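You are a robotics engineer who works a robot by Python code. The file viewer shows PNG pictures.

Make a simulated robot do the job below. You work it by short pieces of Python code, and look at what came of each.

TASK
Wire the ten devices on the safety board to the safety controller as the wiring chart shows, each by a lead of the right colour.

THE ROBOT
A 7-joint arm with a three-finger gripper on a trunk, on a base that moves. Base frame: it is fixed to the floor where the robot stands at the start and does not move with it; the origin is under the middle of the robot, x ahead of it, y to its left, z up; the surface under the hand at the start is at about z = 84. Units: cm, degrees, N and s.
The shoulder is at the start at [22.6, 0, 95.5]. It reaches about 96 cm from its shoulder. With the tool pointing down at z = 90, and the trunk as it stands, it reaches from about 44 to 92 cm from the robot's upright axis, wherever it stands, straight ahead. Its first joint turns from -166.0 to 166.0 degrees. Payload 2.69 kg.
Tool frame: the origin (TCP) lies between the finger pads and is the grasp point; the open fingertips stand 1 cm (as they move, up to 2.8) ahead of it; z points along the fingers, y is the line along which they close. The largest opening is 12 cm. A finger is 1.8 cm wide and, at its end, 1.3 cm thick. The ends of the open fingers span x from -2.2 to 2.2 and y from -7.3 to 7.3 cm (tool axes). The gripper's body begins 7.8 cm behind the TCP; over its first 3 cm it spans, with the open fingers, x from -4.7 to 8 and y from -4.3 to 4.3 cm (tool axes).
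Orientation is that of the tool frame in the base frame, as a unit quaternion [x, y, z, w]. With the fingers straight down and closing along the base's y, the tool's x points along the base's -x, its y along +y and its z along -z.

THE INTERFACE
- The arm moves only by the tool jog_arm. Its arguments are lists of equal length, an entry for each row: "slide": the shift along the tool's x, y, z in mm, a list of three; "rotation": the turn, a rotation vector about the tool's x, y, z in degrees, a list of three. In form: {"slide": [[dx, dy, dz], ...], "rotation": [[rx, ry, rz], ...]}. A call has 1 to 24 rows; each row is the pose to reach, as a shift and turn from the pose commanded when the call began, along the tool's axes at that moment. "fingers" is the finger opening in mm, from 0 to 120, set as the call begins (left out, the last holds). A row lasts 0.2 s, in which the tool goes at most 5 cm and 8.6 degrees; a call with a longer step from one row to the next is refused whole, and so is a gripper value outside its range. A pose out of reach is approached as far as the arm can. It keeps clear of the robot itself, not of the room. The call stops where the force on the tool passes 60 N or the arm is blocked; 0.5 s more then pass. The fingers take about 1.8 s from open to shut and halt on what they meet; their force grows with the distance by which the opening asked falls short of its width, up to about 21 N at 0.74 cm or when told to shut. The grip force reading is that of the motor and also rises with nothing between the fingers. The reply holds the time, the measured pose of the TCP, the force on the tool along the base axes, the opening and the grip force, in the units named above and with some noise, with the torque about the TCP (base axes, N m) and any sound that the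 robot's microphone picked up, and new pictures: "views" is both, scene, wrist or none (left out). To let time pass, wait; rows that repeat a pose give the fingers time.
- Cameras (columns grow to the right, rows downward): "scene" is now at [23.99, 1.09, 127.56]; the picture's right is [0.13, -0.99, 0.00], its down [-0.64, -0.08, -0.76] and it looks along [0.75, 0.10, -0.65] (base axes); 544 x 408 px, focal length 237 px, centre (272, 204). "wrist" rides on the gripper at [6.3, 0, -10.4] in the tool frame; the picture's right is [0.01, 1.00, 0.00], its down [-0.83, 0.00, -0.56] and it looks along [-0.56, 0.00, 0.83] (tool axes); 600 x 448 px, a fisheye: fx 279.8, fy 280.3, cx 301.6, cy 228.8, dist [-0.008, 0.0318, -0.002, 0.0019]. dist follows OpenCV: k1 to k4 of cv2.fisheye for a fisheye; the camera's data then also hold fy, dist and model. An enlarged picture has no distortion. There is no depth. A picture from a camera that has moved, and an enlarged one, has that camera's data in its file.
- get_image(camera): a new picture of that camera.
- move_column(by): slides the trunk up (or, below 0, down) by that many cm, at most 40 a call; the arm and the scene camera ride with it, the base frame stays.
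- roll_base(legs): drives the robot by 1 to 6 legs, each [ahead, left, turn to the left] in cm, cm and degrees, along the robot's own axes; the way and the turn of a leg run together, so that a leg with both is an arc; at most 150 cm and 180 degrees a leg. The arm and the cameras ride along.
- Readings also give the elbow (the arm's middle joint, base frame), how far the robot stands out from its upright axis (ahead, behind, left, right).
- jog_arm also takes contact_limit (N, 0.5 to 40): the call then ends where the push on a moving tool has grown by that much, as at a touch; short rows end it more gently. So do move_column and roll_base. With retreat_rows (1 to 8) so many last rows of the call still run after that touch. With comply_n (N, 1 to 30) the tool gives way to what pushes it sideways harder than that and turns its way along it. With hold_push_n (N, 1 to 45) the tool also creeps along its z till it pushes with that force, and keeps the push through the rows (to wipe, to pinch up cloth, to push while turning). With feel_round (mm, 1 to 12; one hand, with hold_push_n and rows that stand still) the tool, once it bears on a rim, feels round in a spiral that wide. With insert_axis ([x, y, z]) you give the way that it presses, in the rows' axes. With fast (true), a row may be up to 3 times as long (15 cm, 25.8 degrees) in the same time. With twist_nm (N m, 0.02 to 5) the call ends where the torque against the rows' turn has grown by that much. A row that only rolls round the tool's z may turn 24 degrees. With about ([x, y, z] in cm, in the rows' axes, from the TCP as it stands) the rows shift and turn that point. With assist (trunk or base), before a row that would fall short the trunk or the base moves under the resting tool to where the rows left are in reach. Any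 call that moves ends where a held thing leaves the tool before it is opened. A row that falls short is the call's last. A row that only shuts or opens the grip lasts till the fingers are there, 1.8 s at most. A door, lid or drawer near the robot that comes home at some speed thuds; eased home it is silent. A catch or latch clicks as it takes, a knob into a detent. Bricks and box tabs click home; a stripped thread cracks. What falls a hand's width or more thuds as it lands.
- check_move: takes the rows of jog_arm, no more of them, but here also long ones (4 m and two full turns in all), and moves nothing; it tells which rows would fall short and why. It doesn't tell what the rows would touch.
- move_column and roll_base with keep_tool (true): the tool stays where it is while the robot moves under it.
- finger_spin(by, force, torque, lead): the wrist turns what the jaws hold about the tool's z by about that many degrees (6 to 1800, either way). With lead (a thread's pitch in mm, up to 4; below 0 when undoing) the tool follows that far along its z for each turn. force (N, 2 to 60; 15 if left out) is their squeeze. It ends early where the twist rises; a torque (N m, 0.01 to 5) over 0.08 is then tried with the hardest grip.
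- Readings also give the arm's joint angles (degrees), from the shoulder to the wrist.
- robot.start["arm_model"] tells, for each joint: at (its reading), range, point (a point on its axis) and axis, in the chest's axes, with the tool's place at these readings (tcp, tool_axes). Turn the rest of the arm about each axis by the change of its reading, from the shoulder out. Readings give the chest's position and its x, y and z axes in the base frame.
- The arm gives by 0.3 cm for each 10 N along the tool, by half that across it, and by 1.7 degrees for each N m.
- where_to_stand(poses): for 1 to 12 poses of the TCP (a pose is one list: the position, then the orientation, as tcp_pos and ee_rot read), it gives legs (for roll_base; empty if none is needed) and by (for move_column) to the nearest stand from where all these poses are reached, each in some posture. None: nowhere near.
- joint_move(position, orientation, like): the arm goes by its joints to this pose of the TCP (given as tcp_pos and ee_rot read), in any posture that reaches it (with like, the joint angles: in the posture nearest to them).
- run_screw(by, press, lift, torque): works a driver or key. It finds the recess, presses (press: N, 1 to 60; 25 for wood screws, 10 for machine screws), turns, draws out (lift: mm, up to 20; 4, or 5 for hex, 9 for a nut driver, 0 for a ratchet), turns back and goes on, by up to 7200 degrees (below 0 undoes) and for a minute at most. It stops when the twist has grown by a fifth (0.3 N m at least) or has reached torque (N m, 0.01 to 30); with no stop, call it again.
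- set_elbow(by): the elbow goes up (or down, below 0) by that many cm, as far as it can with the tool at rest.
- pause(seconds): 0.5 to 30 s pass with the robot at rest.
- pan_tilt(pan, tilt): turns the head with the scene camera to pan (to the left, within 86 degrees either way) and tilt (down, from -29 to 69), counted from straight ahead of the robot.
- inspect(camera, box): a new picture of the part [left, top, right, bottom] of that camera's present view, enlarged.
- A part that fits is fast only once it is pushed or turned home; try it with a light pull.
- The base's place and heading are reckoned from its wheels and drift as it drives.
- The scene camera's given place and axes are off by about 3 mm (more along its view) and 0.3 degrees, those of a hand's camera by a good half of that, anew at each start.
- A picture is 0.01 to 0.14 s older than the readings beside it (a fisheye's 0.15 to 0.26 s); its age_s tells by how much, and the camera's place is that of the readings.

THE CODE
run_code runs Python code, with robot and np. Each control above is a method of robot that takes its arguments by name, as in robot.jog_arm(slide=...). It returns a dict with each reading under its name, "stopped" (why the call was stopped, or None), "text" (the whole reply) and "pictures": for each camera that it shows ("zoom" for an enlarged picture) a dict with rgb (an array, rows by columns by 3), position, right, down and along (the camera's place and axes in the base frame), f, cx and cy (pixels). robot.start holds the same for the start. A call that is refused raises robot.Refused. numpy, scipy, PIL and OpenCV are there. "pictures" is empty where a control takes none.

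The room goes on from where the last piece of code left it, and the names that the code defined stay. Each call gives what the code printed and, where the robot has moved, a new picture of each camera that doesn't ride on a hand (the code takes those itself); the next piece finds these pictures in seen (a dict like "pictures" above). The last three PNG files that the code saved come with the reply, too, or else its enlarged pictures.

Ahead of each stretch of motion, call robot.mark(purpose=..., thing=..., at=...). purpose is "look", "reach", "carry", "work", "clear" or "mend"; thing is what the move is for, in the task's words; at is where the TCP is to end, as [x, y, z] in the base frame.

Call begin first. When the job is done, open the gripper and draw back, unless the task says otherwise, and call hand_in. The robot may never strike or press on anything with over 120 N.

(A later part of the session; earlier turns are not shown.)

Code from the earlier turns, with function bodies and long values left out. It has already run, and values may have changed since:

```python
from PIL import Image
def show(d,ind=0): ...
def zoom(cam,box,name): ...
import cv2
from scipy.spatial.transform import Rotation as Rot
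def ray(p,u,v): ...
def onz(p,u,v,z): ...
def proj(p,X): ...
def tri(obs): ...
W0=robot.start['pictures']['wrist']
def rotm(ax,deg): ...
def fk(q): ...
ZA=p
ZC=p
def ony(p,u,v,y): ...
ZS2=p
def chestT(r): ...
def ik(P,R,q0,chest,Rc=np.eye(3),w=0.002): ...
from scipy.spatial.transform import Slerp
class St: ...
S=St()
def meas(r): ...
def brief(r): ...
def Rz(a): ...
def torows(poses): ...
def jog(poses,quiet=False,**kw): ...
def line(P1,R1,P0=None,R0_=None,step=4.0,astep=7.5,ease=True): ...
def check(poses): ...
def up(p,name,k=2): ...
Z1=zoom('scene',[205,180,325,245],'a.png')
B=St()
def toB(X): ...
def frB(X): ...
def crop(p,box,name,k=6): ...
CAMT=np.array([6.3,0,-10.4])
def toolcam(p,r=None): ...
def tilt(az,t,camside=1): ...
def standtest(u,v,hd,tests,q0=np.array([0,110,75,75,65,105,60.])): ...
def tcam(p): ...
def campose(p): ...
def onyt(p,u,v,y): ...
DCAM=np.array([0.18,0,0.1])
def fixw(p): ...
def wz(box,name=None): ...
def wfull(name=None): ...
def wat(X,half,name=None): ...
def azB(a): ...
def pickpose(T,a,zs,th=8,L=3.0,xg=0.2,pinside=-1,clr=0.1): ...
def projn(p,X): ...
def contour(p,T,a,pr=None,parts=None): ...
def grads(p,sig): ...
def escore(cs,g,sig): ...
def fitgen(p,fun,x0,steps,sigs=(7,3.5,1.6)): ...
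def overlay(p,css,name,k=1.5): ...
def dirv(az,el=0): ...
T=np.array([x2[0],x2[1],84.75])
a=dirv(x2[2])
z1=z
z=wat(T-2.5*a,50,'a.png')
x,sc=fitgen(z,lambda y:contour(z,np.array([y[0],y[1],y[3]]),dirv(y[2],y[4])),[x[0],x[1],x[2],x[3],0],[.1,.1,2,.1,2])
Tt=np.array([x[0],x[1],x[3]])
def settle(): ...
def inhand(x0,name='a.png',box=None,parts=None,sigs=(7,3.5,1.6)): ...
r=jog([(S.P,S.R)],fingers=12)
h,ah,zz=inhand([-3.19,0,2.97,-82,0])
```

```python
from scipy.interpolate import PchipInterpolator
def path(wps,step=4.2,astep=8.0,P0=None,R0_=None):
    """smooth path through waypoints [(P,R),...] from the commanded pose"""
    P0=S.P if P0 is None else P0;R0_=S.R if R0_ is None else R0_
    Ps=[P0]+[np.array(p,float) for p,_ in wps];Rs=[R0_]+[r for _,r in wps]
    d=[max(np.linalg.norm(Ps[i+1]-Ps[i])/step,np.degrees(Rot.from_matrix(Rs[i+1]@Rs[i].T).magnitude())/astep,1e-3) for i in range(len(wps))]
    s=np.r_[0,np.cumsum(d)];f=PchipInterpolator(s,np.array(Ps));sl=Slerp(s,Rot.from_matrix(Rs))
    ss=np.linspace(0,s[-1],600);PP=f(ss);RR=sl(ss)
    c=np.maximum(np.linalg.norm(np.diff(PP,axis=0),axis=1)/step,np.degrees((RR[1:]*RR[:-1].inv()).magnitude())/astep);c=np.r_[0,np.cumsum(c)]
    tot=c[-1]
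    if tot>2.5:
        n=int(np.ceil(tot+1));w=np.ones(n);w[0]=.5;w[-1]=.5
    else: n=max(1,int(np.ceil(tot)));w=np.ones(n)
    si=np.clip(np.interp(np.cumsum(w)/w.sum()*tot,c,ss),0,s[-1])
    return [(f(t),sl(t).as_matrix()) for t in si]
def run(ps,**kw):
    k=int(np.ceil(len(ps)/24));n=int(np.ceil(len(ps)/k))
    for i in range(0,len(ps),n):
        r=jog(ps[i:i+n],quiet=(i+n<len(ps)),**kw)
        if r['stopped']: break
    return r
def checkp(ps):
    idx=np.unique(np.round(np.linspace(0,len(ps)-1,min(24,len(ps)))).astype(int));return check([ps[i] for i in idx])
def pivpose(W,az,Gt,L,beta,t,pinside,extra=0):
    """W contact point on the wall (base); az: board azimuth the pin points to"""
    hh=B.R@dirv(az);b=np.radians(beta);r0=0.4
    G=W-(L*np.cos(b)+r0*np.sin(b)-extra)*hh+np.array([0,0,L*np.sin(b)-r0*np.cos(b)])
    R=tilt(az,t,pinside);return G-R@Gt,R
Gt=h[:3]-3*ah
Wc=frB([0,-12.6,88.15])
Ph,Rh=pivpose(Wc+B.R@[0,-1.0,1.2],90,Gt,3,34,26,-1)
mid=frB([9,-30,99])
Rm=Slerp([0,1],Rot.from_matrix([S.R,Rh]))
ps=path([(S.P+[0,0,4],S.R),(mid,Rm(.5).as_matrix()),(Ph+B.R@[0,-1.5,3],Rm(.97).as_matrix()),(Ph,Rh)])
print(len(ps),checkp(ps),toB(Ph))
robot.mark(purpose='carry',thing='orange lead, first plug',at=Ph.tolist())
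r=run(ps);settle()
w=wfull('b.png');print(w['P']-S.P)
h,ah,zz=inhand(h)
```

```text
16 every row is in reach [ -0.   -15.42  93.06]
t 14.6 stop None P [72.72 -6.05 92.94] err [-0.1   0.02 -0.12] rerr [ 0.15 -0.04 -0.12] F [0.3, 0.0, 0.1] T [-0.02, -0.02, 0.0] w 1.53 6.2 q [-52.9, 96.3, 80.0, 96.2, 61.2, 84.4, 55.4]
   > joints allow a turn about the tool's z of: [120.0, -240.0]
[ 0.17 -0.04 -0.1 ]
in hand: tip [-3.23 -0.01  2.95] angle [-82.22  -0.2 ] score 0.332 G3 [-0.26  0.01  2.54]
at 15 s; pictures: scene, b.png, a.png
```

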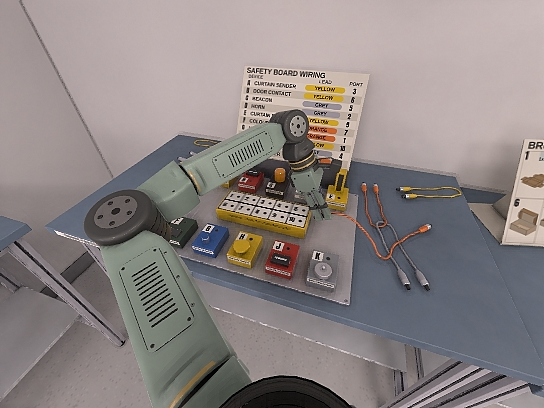

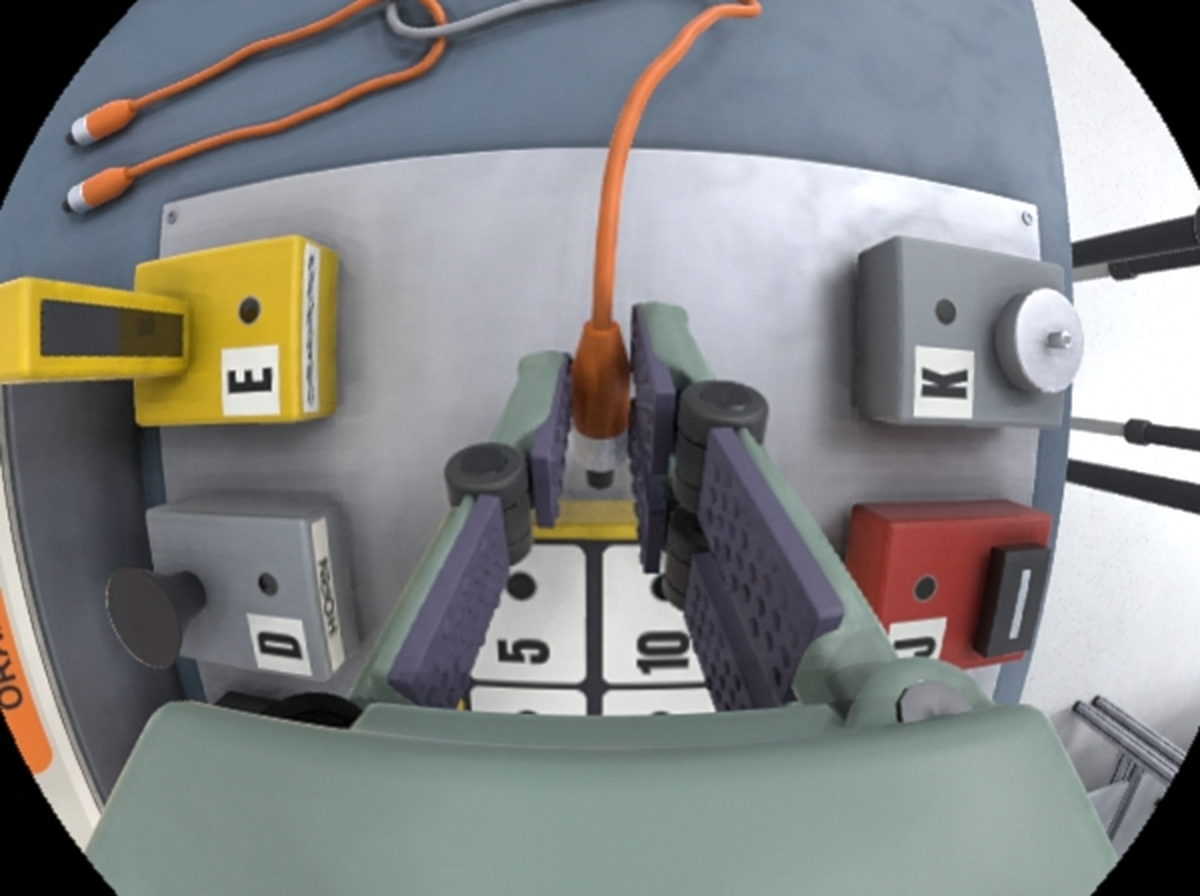

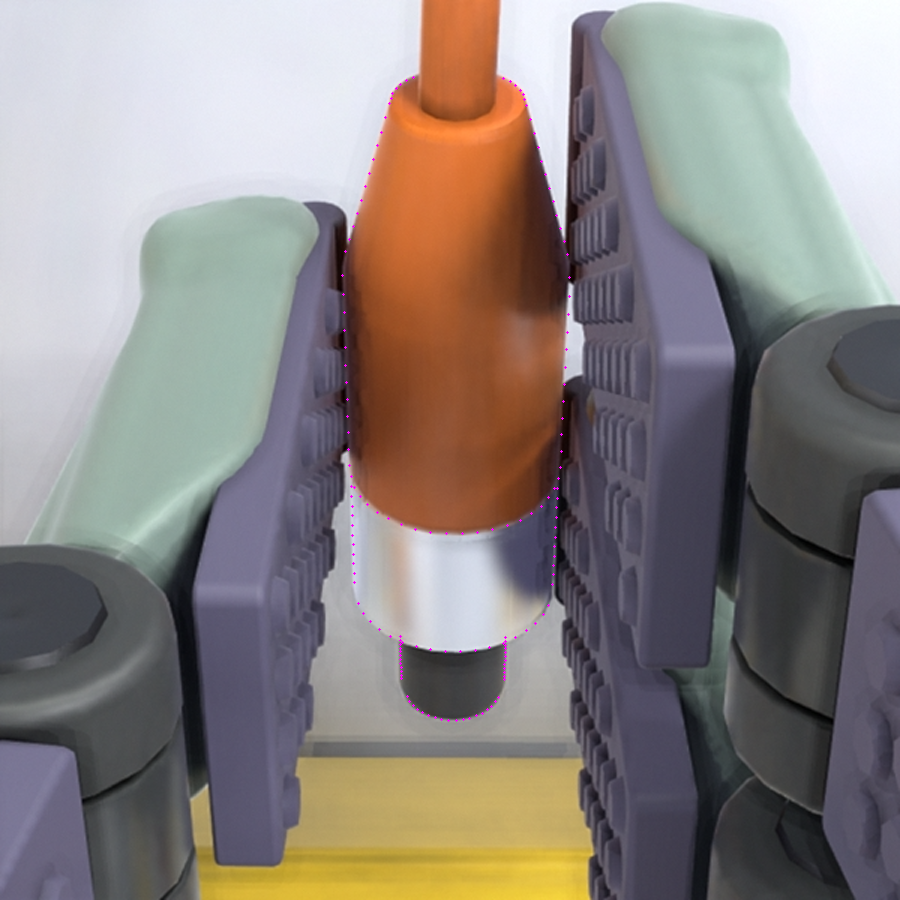

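```python
def circ(p,X,r=0.475,arc=None):
    ph=np.linspace(0,2*np.pi,40) if arc is None else np.radians(np.linspace(arc[0],arc[1],30))
    return {'c':projn(p,np.array(X)+r*np.c_[np.cos(ph),np.sin(ph),0*ph])}
def holefit(p,X,freer=True,sigs=(8,4,2),r=0.475):
    if freer:
        x,sc=fitgen(p,lambda y:circ(p,[y[0],y[1],X[2]],r),[X[0],X[1]],[.2,.2],sigs=sigs[:1])
        x,sc=fitgen(p,lambda y:circ(p,[y[0],y[1],X[2]],y[2]),[x[0],x[1],r],[.1,.1,.03],sigs=sigs[1:])
        return np.array([x[0],x[1],X[2]]),x[2],sc
    x,sc=fitgen(p,lambda y:circ(p,[y[0],y[1],X[2]],r),[X[0],X[1]],[.2,.2],sigs=sigs)
    return np.array([x[0],x[1],X[2]]),r,sc
ZD=88.15;ZCt=88.85
SOCK={}
for i,k in enumerate('ABCDE'): SOCK[k]=np.array([12.4,20.45-10*i,ZD])
for i,k in enumerate('FGHJK'): SOCK[k]=np.array([-11.95,20.45-10*i,ZD])
for i in range(5):
    SOCK[str(i+1)]=np.array([2.25,10.35-5.175*i,ZCt]);SOCK[str(i+6)]=np.array([-2.25,10.35-5.175*i,ZCt])
OBS={k:[] for k in SOCK}
def sheet(ims,name,cols=3,sz=400):
    rows=(len(ims)+cols-1)//cols;o=np.zeros((rows*sz,cols*sz,3),np.uint8)
    for i,im in enumerate(ims):
        hh,ww=im.shape[:2];k=sz/max(hh,ww);im=cv2.resize(im,(int(ww*k),int(hh*k)),interpolation=cv2.INTER_AREA);o[i//cols*sz:i//cols*sz+im.shape[0],i%cols*sz:i%cols*sz+im.shape[1]]=im
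    Image.fromarray(o).save(name)
def drawn(p,css):
    im=p['rgb'].copy()
    for cs in css:
        for q in cs.values():
            for u,v in q: cv2.circle(im,(int(u),int(v)),1,(255,0,255),-1)
    return im
ims=[]
for k,uv in dict(E=(249,310),K=(945,311),D=(267,584),J=(926,587),**{'5':(522,585)}).items():
    c=np.array(uv)/2;zq=wz([c[0]-40,c[1]-40,c[0]+40,c[1]+40])
    X,rr,sc=holefit(zq,onz(w,*c,SOCK[k][2]));ims.append(drawn(zq,[circ(zq,X,rr)]))
    OBS[k].append((zq,*projn(zq,X[None])[0]));print(k,toB(X),round(rr,3),round(sc,2))
zw=wz([255,225,345,315]);ims.append(zw['rgb'])
sheet(ims,'a.png');Image.fromarray(zw['rgb']).save('b.png')
ZAf,ZCf=fixw(ZA),fixw(ZC)
for k,pp,uv in [('K',ZCf,(196,512)),('J',ZCf,(432,562)),('D',ZAf,(90,473))]:
    X,rr,sc=holefit(pp,onz(pp,*uv,ZD),sigs=(3,2,1.2));OBS[k].append((pp,*projn(pp,X[None])[0]));X,e=tri(OBS[k]);print(k,toB(X),e,rr)
```

```text
E [ 12.41 -19.54  88.15] 0.453 0.46
K [-11.67 -19.51  88.15] 0.458 0.4
D [12.41 -9.68 88.15] 0.452 0.47
J [-11.65  -9.63  88.15] 0.454 0.44
5 [  2.65 -10.48  88.85] 0.454 0.43
K [-11.88 -19.44  88.01] [0.13, 0.13] 0.44980034144209646
J [-11.88  -9.44  87.97] [0.13, 0.13] 0.4450833162165797
D [12.22 -9.69 88.3 ] [0.09, 0.09] 0.42838481333825
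at 15 s; pictures: a.png, b.png
```

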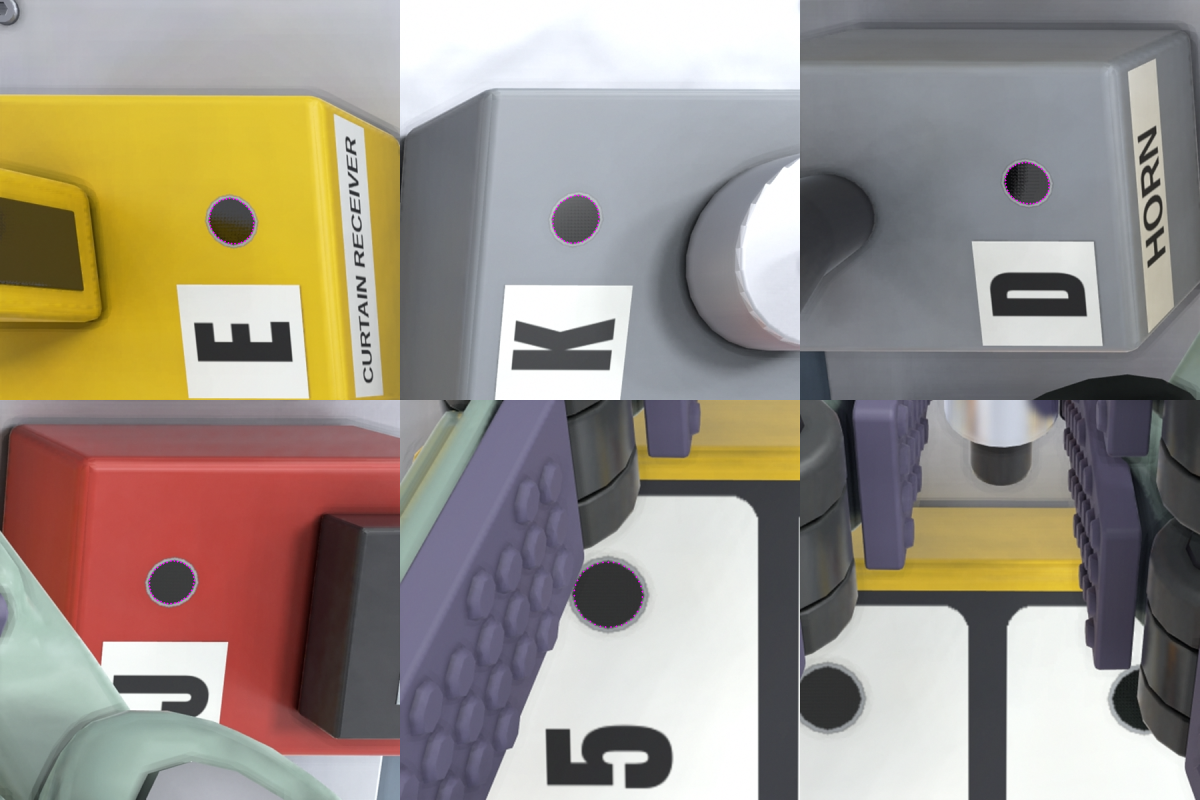

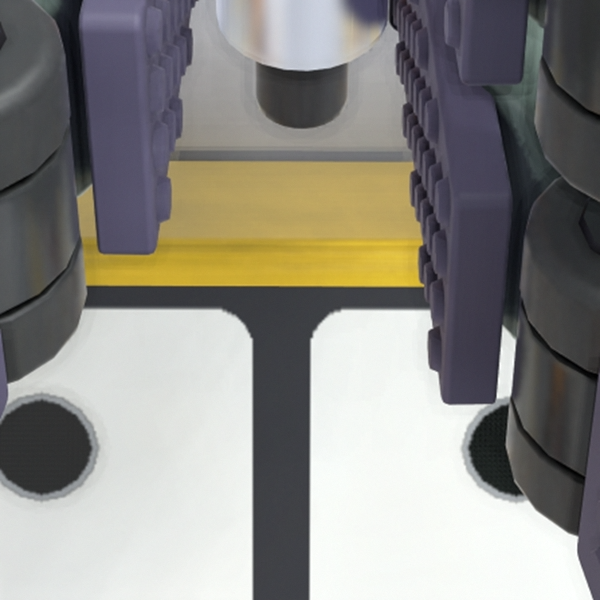

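```python
print('base',toB(onz(zw,290,161,84.55)),'edge',toB(onz(zw,290,240,88.55)),toB(onz(zw,290,255,88.8)),'black',toB(onz(zw,290,287,88.85)))
X10,rr,sc=holefit(zw,onz(zw,517,448,ZCt),freer=False,r=0.454,sigs=(3,2));print(toB(X10),toB(onz(zw,283,448,ZCt)),toB(onz(zw,41,446,ZCt)))
print(tri([(zw,41,446),(ZS2,255,222),(Z1,447,196)]))
Tw=w['P']+w['R']@h[:3];print(toB(Tw))
```

```text
base [  0.35 -12.32  84.55] edge [  0.31 -12.43  88.55] [  0.31 -12.35  88.8 ] black [  0.3  -12.05  88.85]
[ -1.86 -10.47  88.85] [  0.37 -10.48  88.85] [  2.66 -10.5   88.85]
(array([76.41, -1.54, 88.67]), [0.11, 0.05, 0.07])
[  0.19 -13.81  88.9 ]
at 15 s; pictures: none, as the robot has not moved
```

```python
Gt=h[:3]-3*ah
Wc=frB([0,-12.35,88.2])
def arc(W,az,Gt,L,b0,t0,pinside,fr,ex=0.28,t1=0,b1=90):
    return [pivpose(W,az,Gt,L,b0+(b1-b0)*f,t0+(t1-t0)*f,pinside,extra=ex*min(1,f*1.5)) for f in fr]
p0=pivpose(Wc+B.R@[0,-0.35,0],90,Gt,3,34,26,-1)
ps=[p0]+arc(Wc,90,Gt,3,34,26,-1,np.linspace(0,0.5,6))
for p_,_ in ps: print(toB(p_))
robot.mark(purpose='work',thing='orange lead, first plug: stand it upright in the grip',at=arc(Wc,90,Gt,3,34,26,-1,[1])[0][0].tolist())
r=jog(ps,contact_limit=15);r=settle();brief(r)
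a_=np.radians(-41);h,ah,zz=inhand([Gt[0]+.15+3*np.sin(a_),0,Gt[2]+3*np.cos(a_),-41,0])
zs=zoom('scene',[290,180,360,240],'b.png')
```

```text
[  0.01 -14.53  91.95]
[  0.01 -14.18  91.95]
[  0.01 -14.1   92.24]
[  0.01 -14.    92.52]
[  0.01 -13.88  92.77]
[  0.01 -13.74  93.  ]
[  0.01 -13.58  93.2 ]
t 17.4 stop None P [72.97 -4.3  93.26] err [-0.19 -0.04  0.06] rerr [ 0.12 -0.08 -0.16] F [-0.1, -0.3, -0.6] T [0.01, -0.01, 0.0] w 1.53 6.3 q [-50.9, 102.8, 82.6, 97.0, 66.2, 87.9, 52.7]
   > joints allow a turn about the tool's z of: [120.0, -230.0]
t 17.9 stop None P [72.97 -4.3  93.24] err [-0.19 -0.04  0.04] rerr [ 0.12 -0.08 -0.16] F [0.5, 0.4, 0.0] T [0.03, -0.01, 0.02] w 1.53 6.1 q [-50.9, 102.7, 82.6, 96.9, 66.1, 87.9, 52.7]
   > mean force: [-0.07, -0.12, -0.75]
in hand: tip [-1.86 -0.11  4.49] angle [-31.59  -1.73] score 0.226 G3 [-0.29 -0.02  1.94]
at 18 s; pictures: scene, a.png, b.png
```

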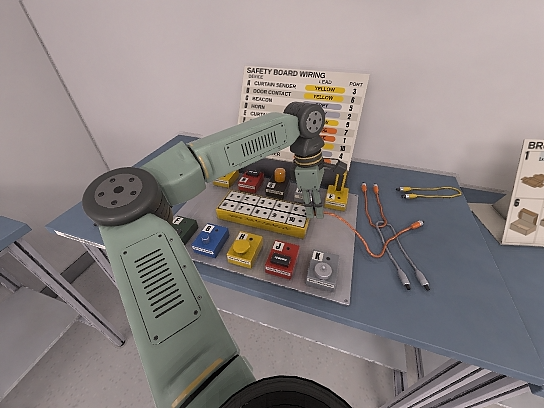

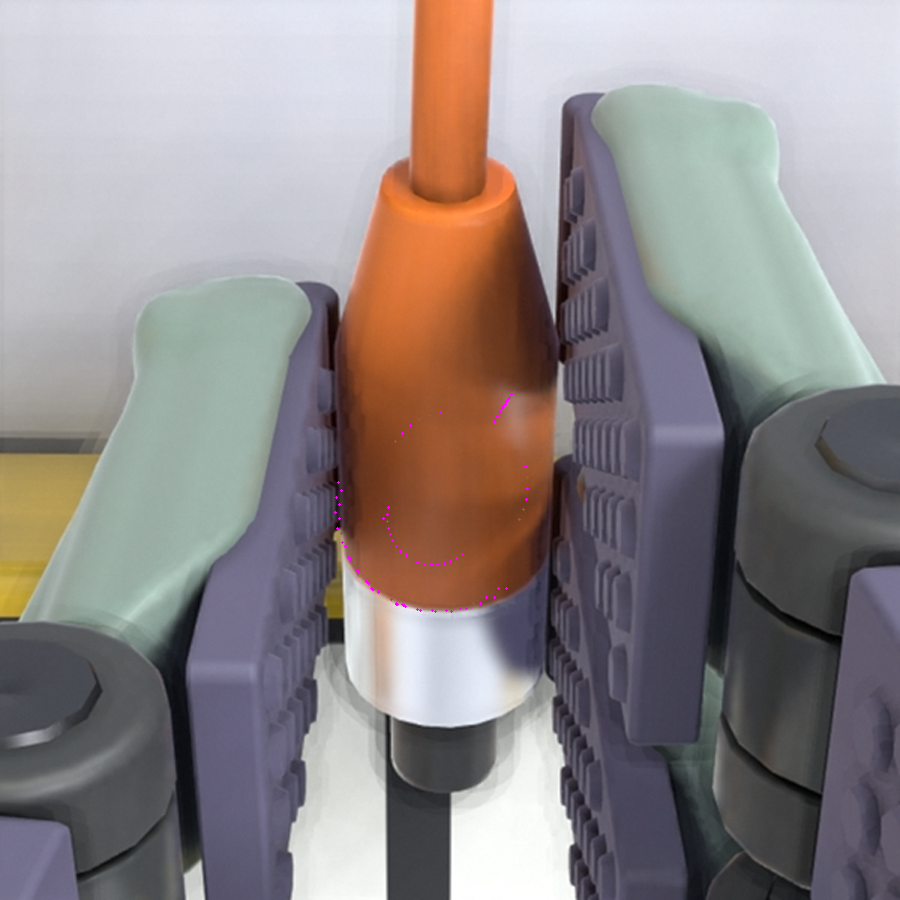

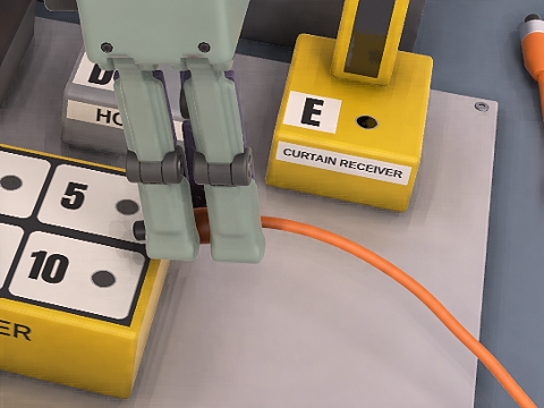

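```python
h,ah,zz=inhand([-3.23,0,2.95,-82,0])
w=wfull();print('cam-derived minus commanded',B.R.T@(w['P']-S.P))
print('tip',toB(w['P']+w['R']@h[:3]))
z2=wz([220,150,380,310],'b.png')
print(S.log[-1])
```

```text
in hand: tip [-3.32 -0.07  3.01] angle [-83.95  -1.01] score 0.295 G3 [-0.33 -0.01  2.69]
cam-derived minus commanded [0.08 0.07 0.07]
tip [  0.16 -10.94  89.6 ]
time: 17.4
tcp_pos: [72.97, -4.3, 93.26]
ee_rot: [-0.635, 0.765, -0.072, -0.086]
wrist_force: [-0.1, -0.3, -0.6]
ft_torque: [0.01, -0.01, 0.0]
grip_width: 1.53
finger_force: 6.3
joint angles: [-50.9, 102.8, 82.6, 97.0, 66.2, 87.9, 52.7]
elbow: [47.26, 25.07, 111.8]
joints allow a turn about the tool's z of: [120.0, -230.0]
trunk travel left (down, up): [-61.2, 0.1]
robot x, y, heading: [0.02, 0.26, -0.4]
stands out: [79.3, 30.6, 32.0, 30.6]
chest position: [12.59, -0.08, 103.57]
chest axes: [[1.0, 0.0, 0.0001], [0.0, 1.0, 0.0002], [-0.0001, -0.0002, 1.0]]
head pan, tilt: [7.4, 40.6]
at 18 s; pictures: a.png, b.png
```

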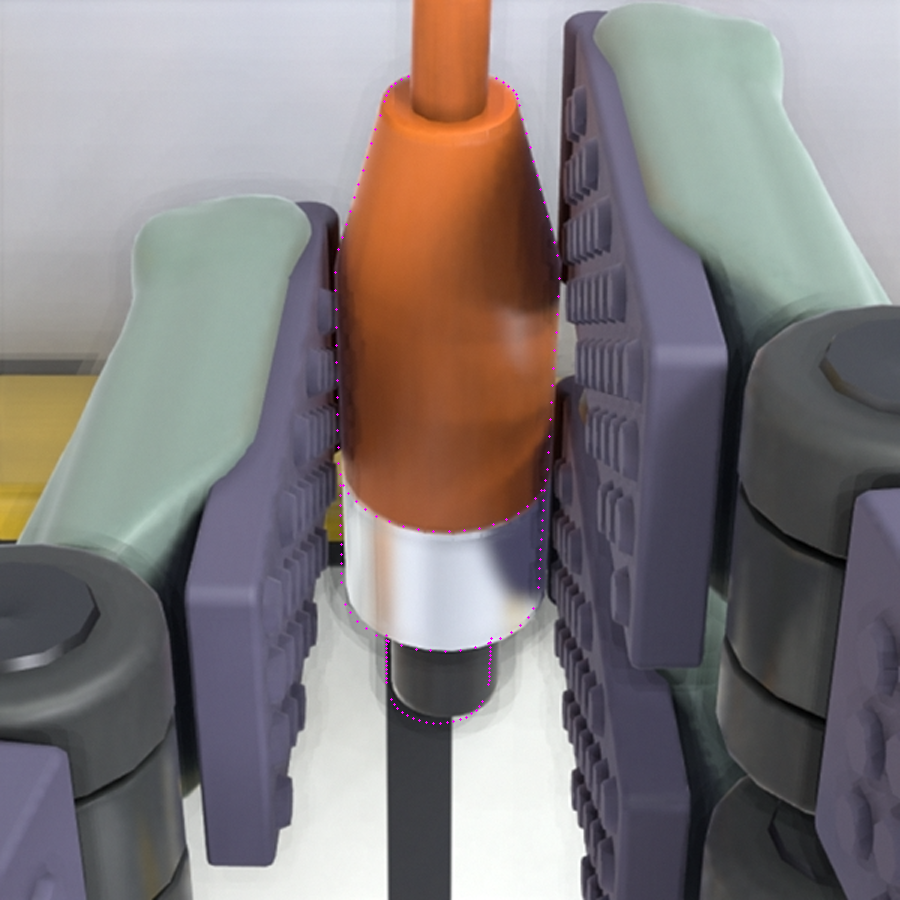

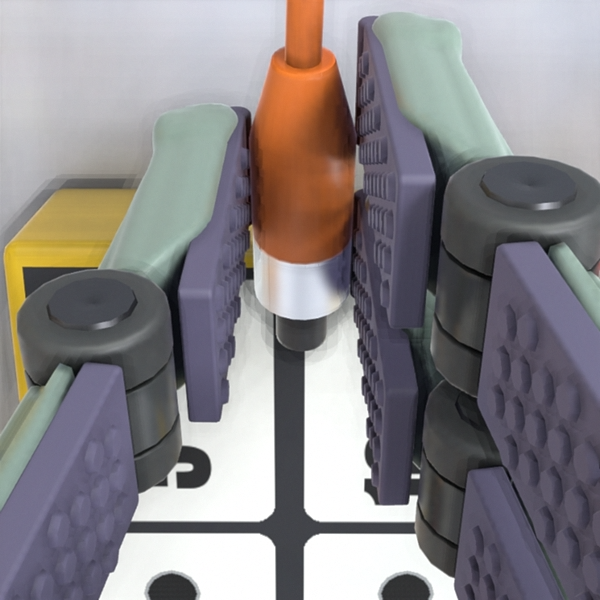

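```python
h=np.array([-3.23,0,2.95,-82.2,0]);ah=np.array([np.sin(np.radians(-82.2)),0,np.cos(np.radians(-82.2))]);Gt=h[:3]-3*ah
Wc=frB([0,-12.35,87.85])
robot.mark(purpose='mend',thing='orange lead, first plug: touch the wall with its pin',at=pivpose(Wc,90,Gt,3,34,26,-1)[0].tolist())
p1=pivpose(Wc+B.R@[0,-0.7,1.3],90,Gt,3,34,22,-1);p2=pivpose(Wc+B.R@[0,-0.5,0],90,Gt,3,34,26,-1)
ps=line(*p1,astep=5,step=1)+line(*p2,*p1,astep=5,step=1)
r=jog(ps,quiet=True)
ps=[pivpose(Wc+B.R@[0,d,0],90,Gt,3,34,26,-1) for d in np.arange(-0.4,1.01,0.1)]
r=jog(ps,contact_limit=1.5);r=settle();brief(r)
w=wfull();h,ah,zz=inhand(h)
print('tip',toB(w['P']+w['R']@h[:3]),'advance past nominal touch',B.R.T@(w['P']-pivpose(Wc,90,Gt,3,34,26,-1)[0]))
zs=zoom('scene',[290,180,360,240],'b.png')
```

```text
t 21.6 stop stopped in row 7: the force on the tool changed by as much as was asked; the commanded pose now lies on the row's line, as far along as the tool got P [73.05 -4.8  91.56] err [0. 0. 0.] rerr [0. 0. 0.] F [-0.8, -0.9, -0.2] T [-0.01, 0.01, -0.01] w 1.53 6.6 q [-54.1, 94.9, 80.8, 96.3, 62.4, 84.4, 57.0]
   > joints allow a turn about the tool's z of: [120.0, -250.0]
   > stopped in row 7: the force on the tool changed by as much as was asked; the commanded pose now lies on the row's line, as far along as the tool got
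t 22.1 stop None P [73.05 -4.8  91.57] err [0.   0.   0.01] rerr [0. 0. 0.] F [0.4, 0.8, 0.2] T [-0.03, -0.01, -0.01] w 1.53 6.5 q [-54.1, 94.9, 80.8, 96.3, 62.4, 84.4, 57.0]
   > mean force: [-0.03, -0.62, -0.42]
in hand: tip [-3.22 -0.    2.97] angle [-81.72  -0.05] score 0.335 G3 [-0.25  0.    2.54]
tip [ -0.05 -12.58  87.72] advance past nominal touch [-0.07 -0.01  0.2 ]
at 22 s; pictures: scene, a.png, b.png
```

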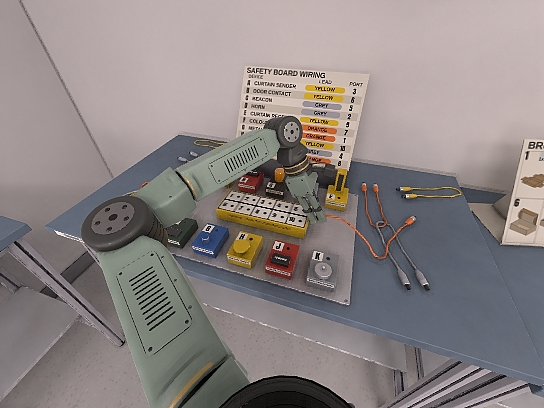

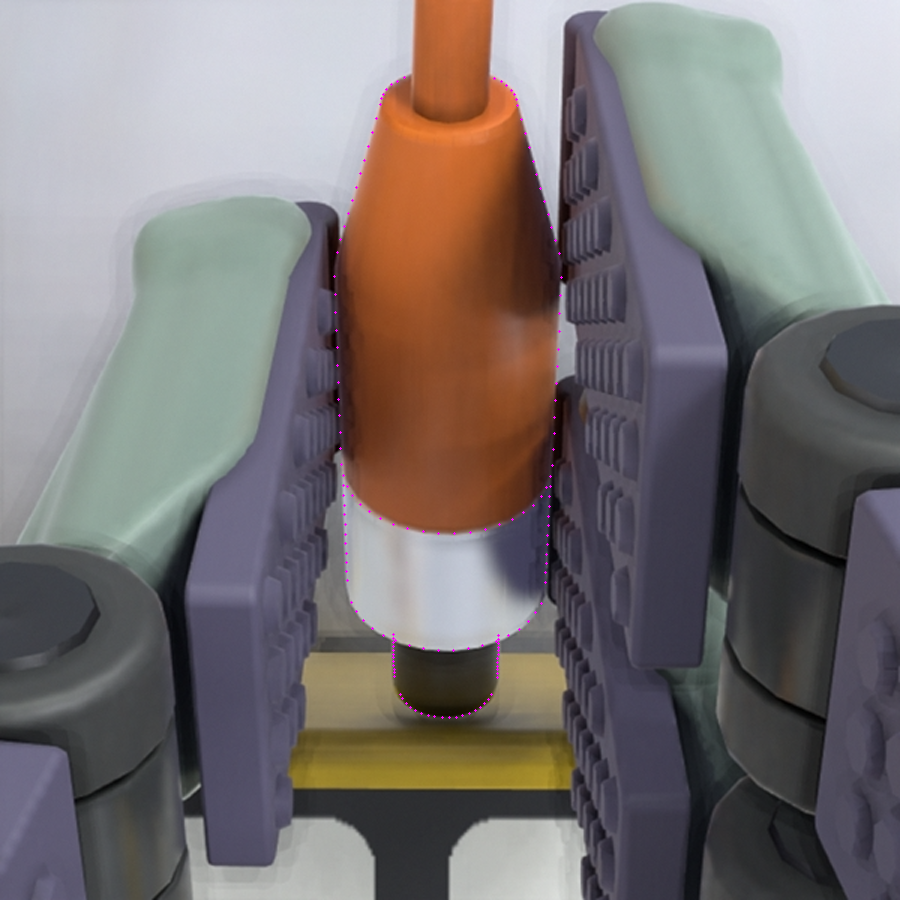

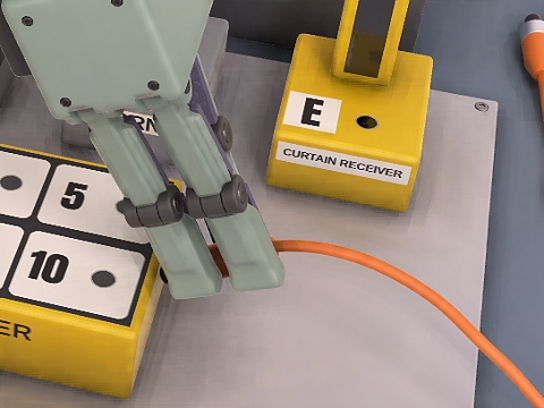

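```python
S.P=w['P'].copy();S.R=ps[0][1]
Gt=h[:3]-3*ah
Wc=frB([0,-12.35,87.9])
def arc(W,az,Gt,L,b0,t0,pinside,fr,ex=0.28,t1=0,b1=90):
    return [pivpose(W,az,Gt,L,b0+(b1-b0)*f,t0+(t1-t0)*f**1.6,pinside,extra=ex*min(1,f*2.5)) for f in fr]
ps=arc(Wc,90,Gt,3,34,26,-1,np.linspace(0,0.5,6))
print(toB(S.P));print([toB(p_) for p_,_ in ps])
robot.mark(purpose='work',thing='orange lead, first plug: stand it upright in the grip',at=arc(Wc,90,Gt,3,34,26,-1,[1])[0][0].tolist())
r=jog(ps,contact_limit=15);r=settle();brief(r)
a_=np.radians(-46);h,ah,zz=inhand([Gt[0]+.15+3*np.sin(a_),0,Gt[2]+3*np.cos(a_),-46,0])
zs=zoom('scene',[290,180,360,240],'b.png')
```

```text
[ -0.07 -14.19  91.8 ]
[array([  0.  , -14.18,  91.64]), array([  0.  , -13.99,  91.9 ]), array([  0.  , -13.81,  92.17]), array([  0.  , -13.62,  92.41]), array([  0.  , -13.43,  92.65]), array([  0.  , -13.31,  92.86])]
t 23.7 stop None P [73.21 -3.85 92.63] err [ 0.01  0.14 -0.23] rerr [-0.22 -0.06  0.28] F [-0.5, -2.0, -0.7] T [-0.06, 0.02, 0.01] w 1.47 6.1 q [-52.4, 99.8, 81.7, 96.3, 64.9, 86.8, 54.5]
   > joints allow a turn about the tool's z of: [120.0, -240.0]
t 24.4 stop None P [73.22 -3.84 92.65] err [ 0.02  0.15 -0.21] rerr [-0.22 -0.06  0.28] F [-0.7, -1.6, 0.3] T [-0.03, 0.0, 0.05] w 1.47 5.9 q [-52.4, 99.8, 81.7, 96.2, 64.9, 86.8, 54.5]
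   > mean force: [-0.6, -1.35, -0.29]
in hand: tip [-2.03  0.03  3.86] angle [-51.8   -0.84] score 0.201 G3 [0.33 0.08 2.  ]
at 24 s; pictures: scene, a.png, b.png
```

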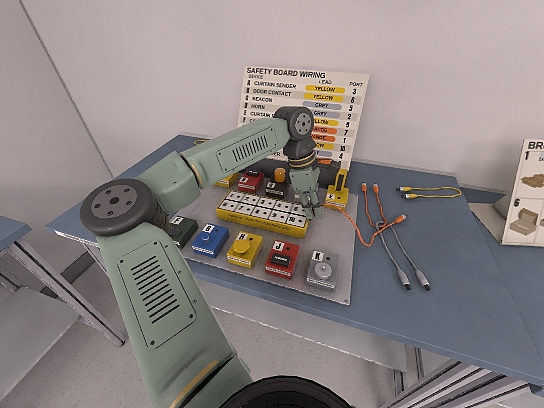

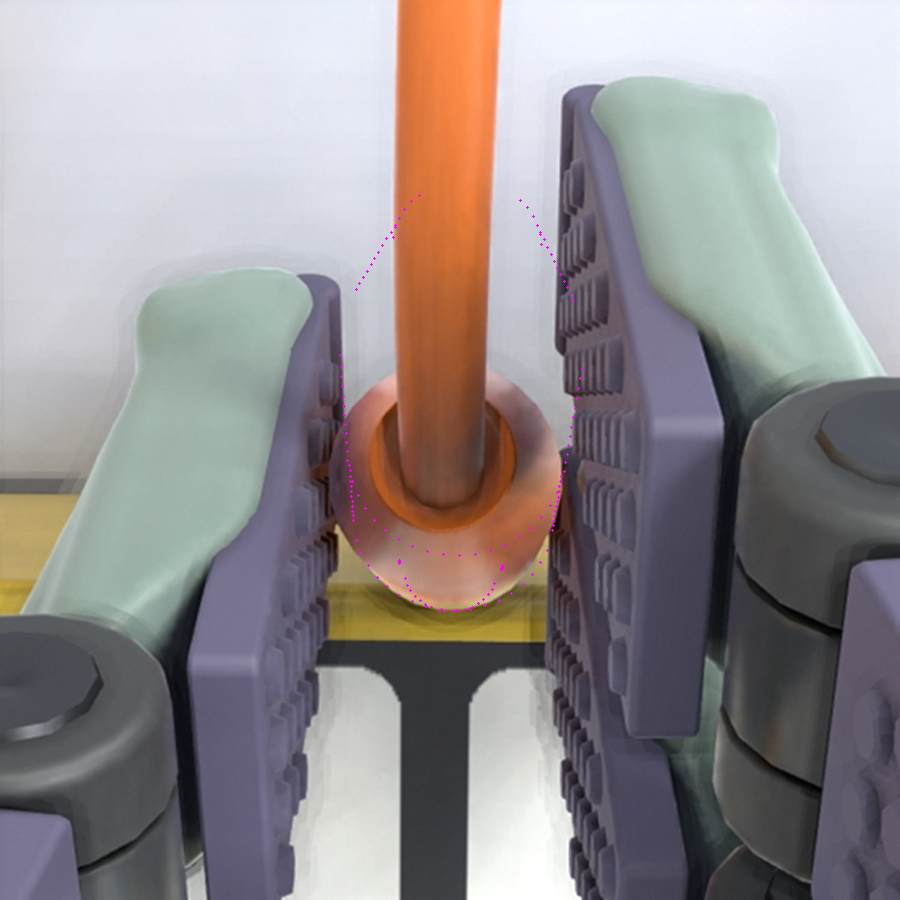

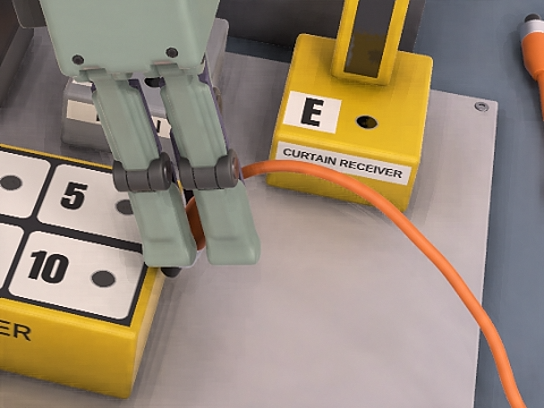

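```python
def axh(y): return np.array([np.sin(np.radians(y[3]))*np.cos(np.radians(y[4])),np.sin(np.radians(y[4])),np.cos(np.radians(y[3]))*np.cos(np.radians(y[4]))])
def tq(zz):
    q=tcam(zz);q['position']=CAMT+DCAM;return q
def rings(q,y,spec):
    a=axh(y);e1=np.cross([0,1,0],a);e1/=np.linalg.norm(e1);e2=np.cross(a,e1);out={}
    for i,(s,r,p0,p1) in enumerate(spec):
        ph=np.radians(np.linspace(p0,p1,20));out[i]=projn(q,np.array(y[:3])-s*a+r*(np.outer(np.cos(ph),e1)+np.outer(np.sin(ph),e2)))
    return out
q=tq(zz)
spec=[(5.11,0.42,50,180),(5.11,0.42,180,310),(3.9,0.755,25,90),(3.9,0.755,270,335),(1.1,0.745,130,230)]
best=None
for an in(-25,-30,-35):
    g0=np.array([-0.35,0,2.4]);y0=list(g0+3*axh([0,0,0,an,0]))+[an,0]
    x,sc=fitgen(q,lambda y:rings(q,y,spec),y0,[.15,.05,.2,3,1]);print(x,sc,x[:3]-3*axh(x))
    if best is None or sc>best[1]: best=(x,sc)
x=best[0];overlay(q,[rings(q,x,spec)],'a.png')
w=wfull();print('tip',toB(w['P']+w['R']@x[:3]),B.R.T@(w['P']-S.P))
print(projn(zs,np.array([w['P']+w['R']@x[:3]])))
```

```text
[ -1.85  -0.11   5.84 -25.21  -0.38] 0.20376614313922883 [-0.58 -0.09  3.12]
[ -2.1    0.04   4.68 -34.13   0.81] 0.2933521026215433 [-0.41  0.    2.19]
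[ -2.1    0.04   4.68 -34.14   0.78] 0.29333758495140694 [-0.42  0.    2.2 ]
tip [  0.25 -12.7   87.67] [ 0.28  0.03 -0.1 ]
[[169.24 274.95]]
at 24 s; pictures: a.png
```

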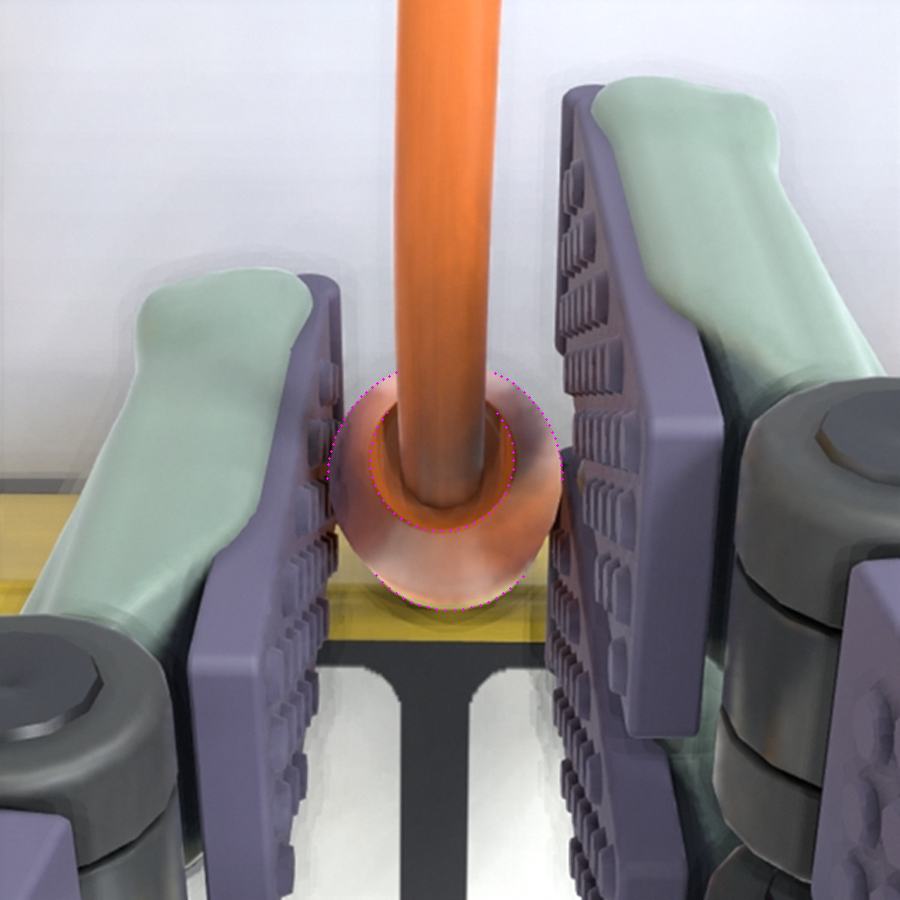

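```python
c=np.array([-0.72,0,2.56]);Wc=frB([0,-12.35,87.9])
ps=[pivpose(Wc+[0,0,0.15*f],90,c,2.52,73.4+(90-73.4)*f,17.4*(1-f),-1,extra=0.05) for f in np.linspace(0.25,1,4)]
print(toB(S.P),[toB(p_) for p_,_ in ps])
r=jog(ps,contact_limit=15);r=settle();brief(r)
h,ah,zz=inhand([-0.72,0,5.08,0,0],parts=['col','body','tap','c1','c2'])
zs=zoom('scene',[290,180,360,240],'b.png')
Image.fromarray(zz['rgb']).save('c.png')
```

```text
[  0.   -13.31  92.86] [array([  0.  , -13.36,  92.97]), array([ -0.  , -13.38,  93.05]), array([ -0.  , -13.41,  93.1 ]), array([  0.  , -13.42,  93.13])]
t 25.7 stop None P [73.24 -4.18 92.86] err [ 0.06 -0.08 -0.27] rerr [ 0.16 -0.01 -0.1 ] F [-0.2, -0.3, -0.5] T [-0.05, 0.01, 0.01] w 1.47 5.6 q [-46.4, 108.3, 86.5, 98.4, 71.6, 90.8, 47.9]
   > joints allow a turn about the tool's z of: [120.0, -220.0]
t 26.3 stop None P [73.25 -4.17 92.86] err [ 0.07 -0.07 -0.27] rerr [ 0.09  0.07 -0.1 ] F [-0.4, -0.9, -0.7] T [-0.02, -0.01, -0.02] w 1.47 6.1 q [-46.5, 108.3, 86.5, 98.3, 71.5, 90.7, 48.0]
   > mean force: [-0.22, -0.71, -0.79]
in hand: tip [-0.79  0.02  5.1 ] angle [-2.04  0.14] score 0.318 G3 [-0.68  0.01  2.11]
at 26 s; pictures: scene, a.png, b.png, c.png
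```

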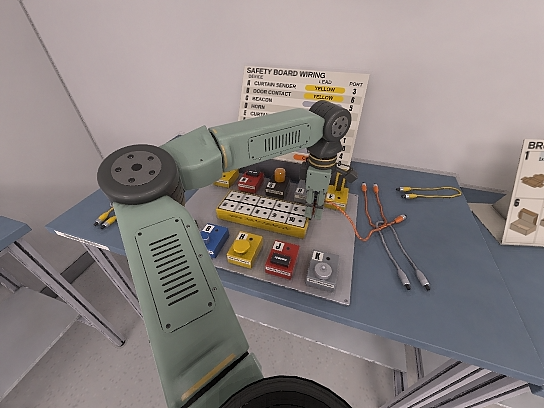

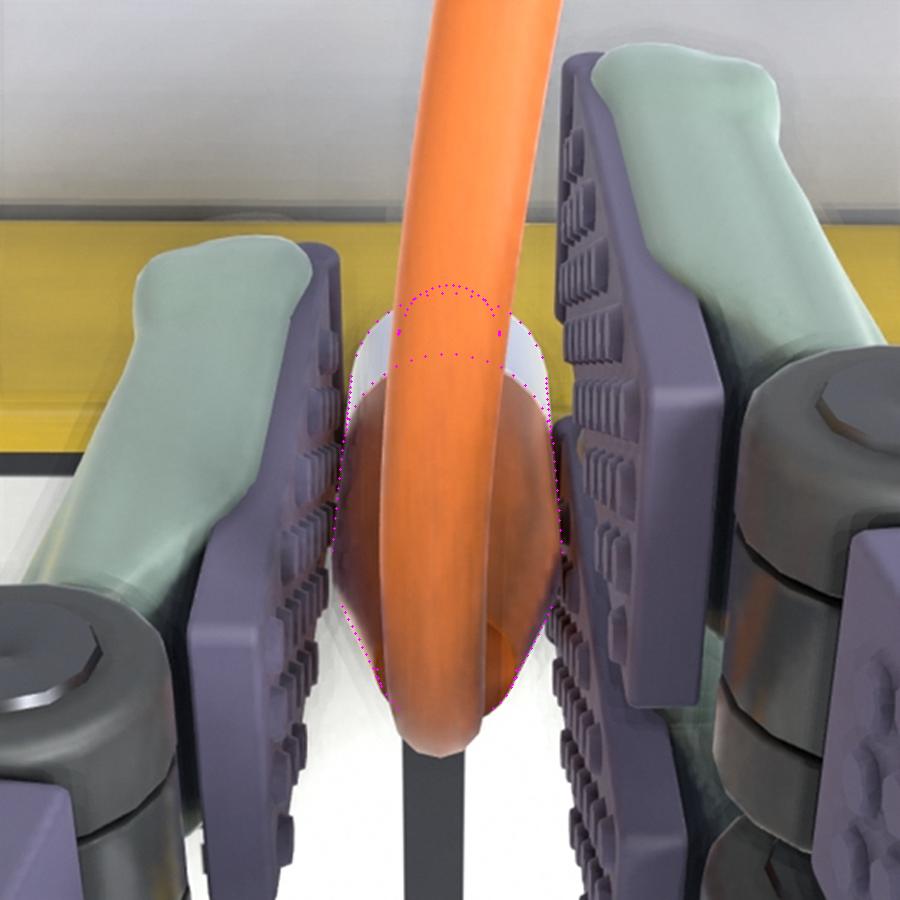

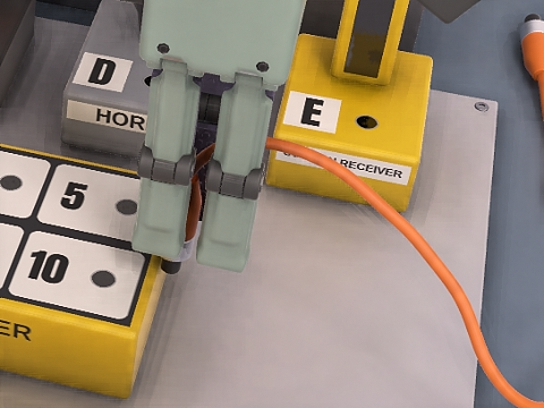

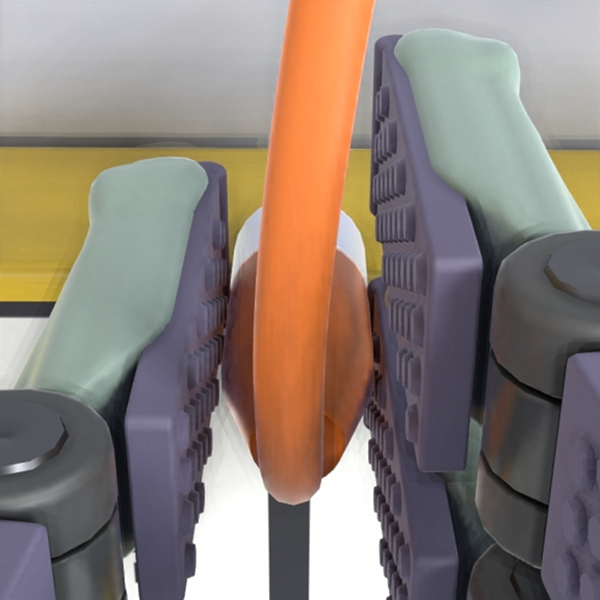

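```python
def inspose(X,camaz,h,dz):
    """tool pose that puts the pin tip dz above X with the plug vertical; camaz: board azimuth of the camera side"""
    Rv=tilt(camaz,0,1);a=axh(h);ax=np.cross(a,[0,0,1]);n=np.linalg.norm(ax)
    Rc=rotm(ax/n,np.degrees(np.arcsin(n))) if n>1e-6 else np.eye(3)
    R=Rv@Rc;return np.array(X)+[0,0,dz]-R@np.array(h[:3]),R
XG=frB(SOCK['G']+[0.15,0,0])
Ph,Rh=inspose(XG,240,h,1.8)
Rm=Slerp([0,1],Rot.from_matrix([S.R,Rh]))
ps=path([(S.P+B.R@[0,-0.3,3.0],S.R),(frB([-4,-4,100]),Rm(.45).as_matrix()),(Ph+[0,0,3],Rh),(Ph,Rh)],step=3.2)
print(len(ps),checkp(ps))
robot.mark(purpose='carry',thing='orange lead, first plug to device G',at=inspose(XG,240,h,-1.1)[0].tolist())
r=run(ps,fingers=0);r=settle();brief(r)
w=wfull('b.png');print(B.R.T@(w['P']-S.P))
h,ah,zz=inhand(h,box=[240,130,360,250])
```

```text
12 every row is in reach
t 29.1 stop None P [65.64 21.07 94.86] err [ 0.12  0.02 -0.22] rerr [ 0.15  0.11 -0.12] F [0.6, -0.3, -0.1] T [-0.01, 0.01, -0.03] w 1.47 18.6 q [-79.3, 103.7, 78.6, 101.8, 72.2, 98.6, 105.4]
   > joints allow a turn about the tool's z of: [70.0, -90.0]
t 29.7 stop None P [65.54 21.05 94.85] err [ 0.02 -0.   -0.23] rerr [ 0.15  0.11 -0.12] F [0.4, -0.1, -1.5] T [0.05, 0.0, -0.01] w 1.47 18.8 q [-79.3, 103.7, 78.6, 101.8, 72.2, 98.6, 105.3]
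   > mean force: [-0.1, 0.26, -0.54]
[ 0.11  0.01 -0.  ]
in hand: tip [-0.82  0.02  5.26] angle [-0.47  0.3 ] score 0.246 G3 [-0.79  0.01  2.26]
at 30 s; pictures: scene, b.png, a.png
```

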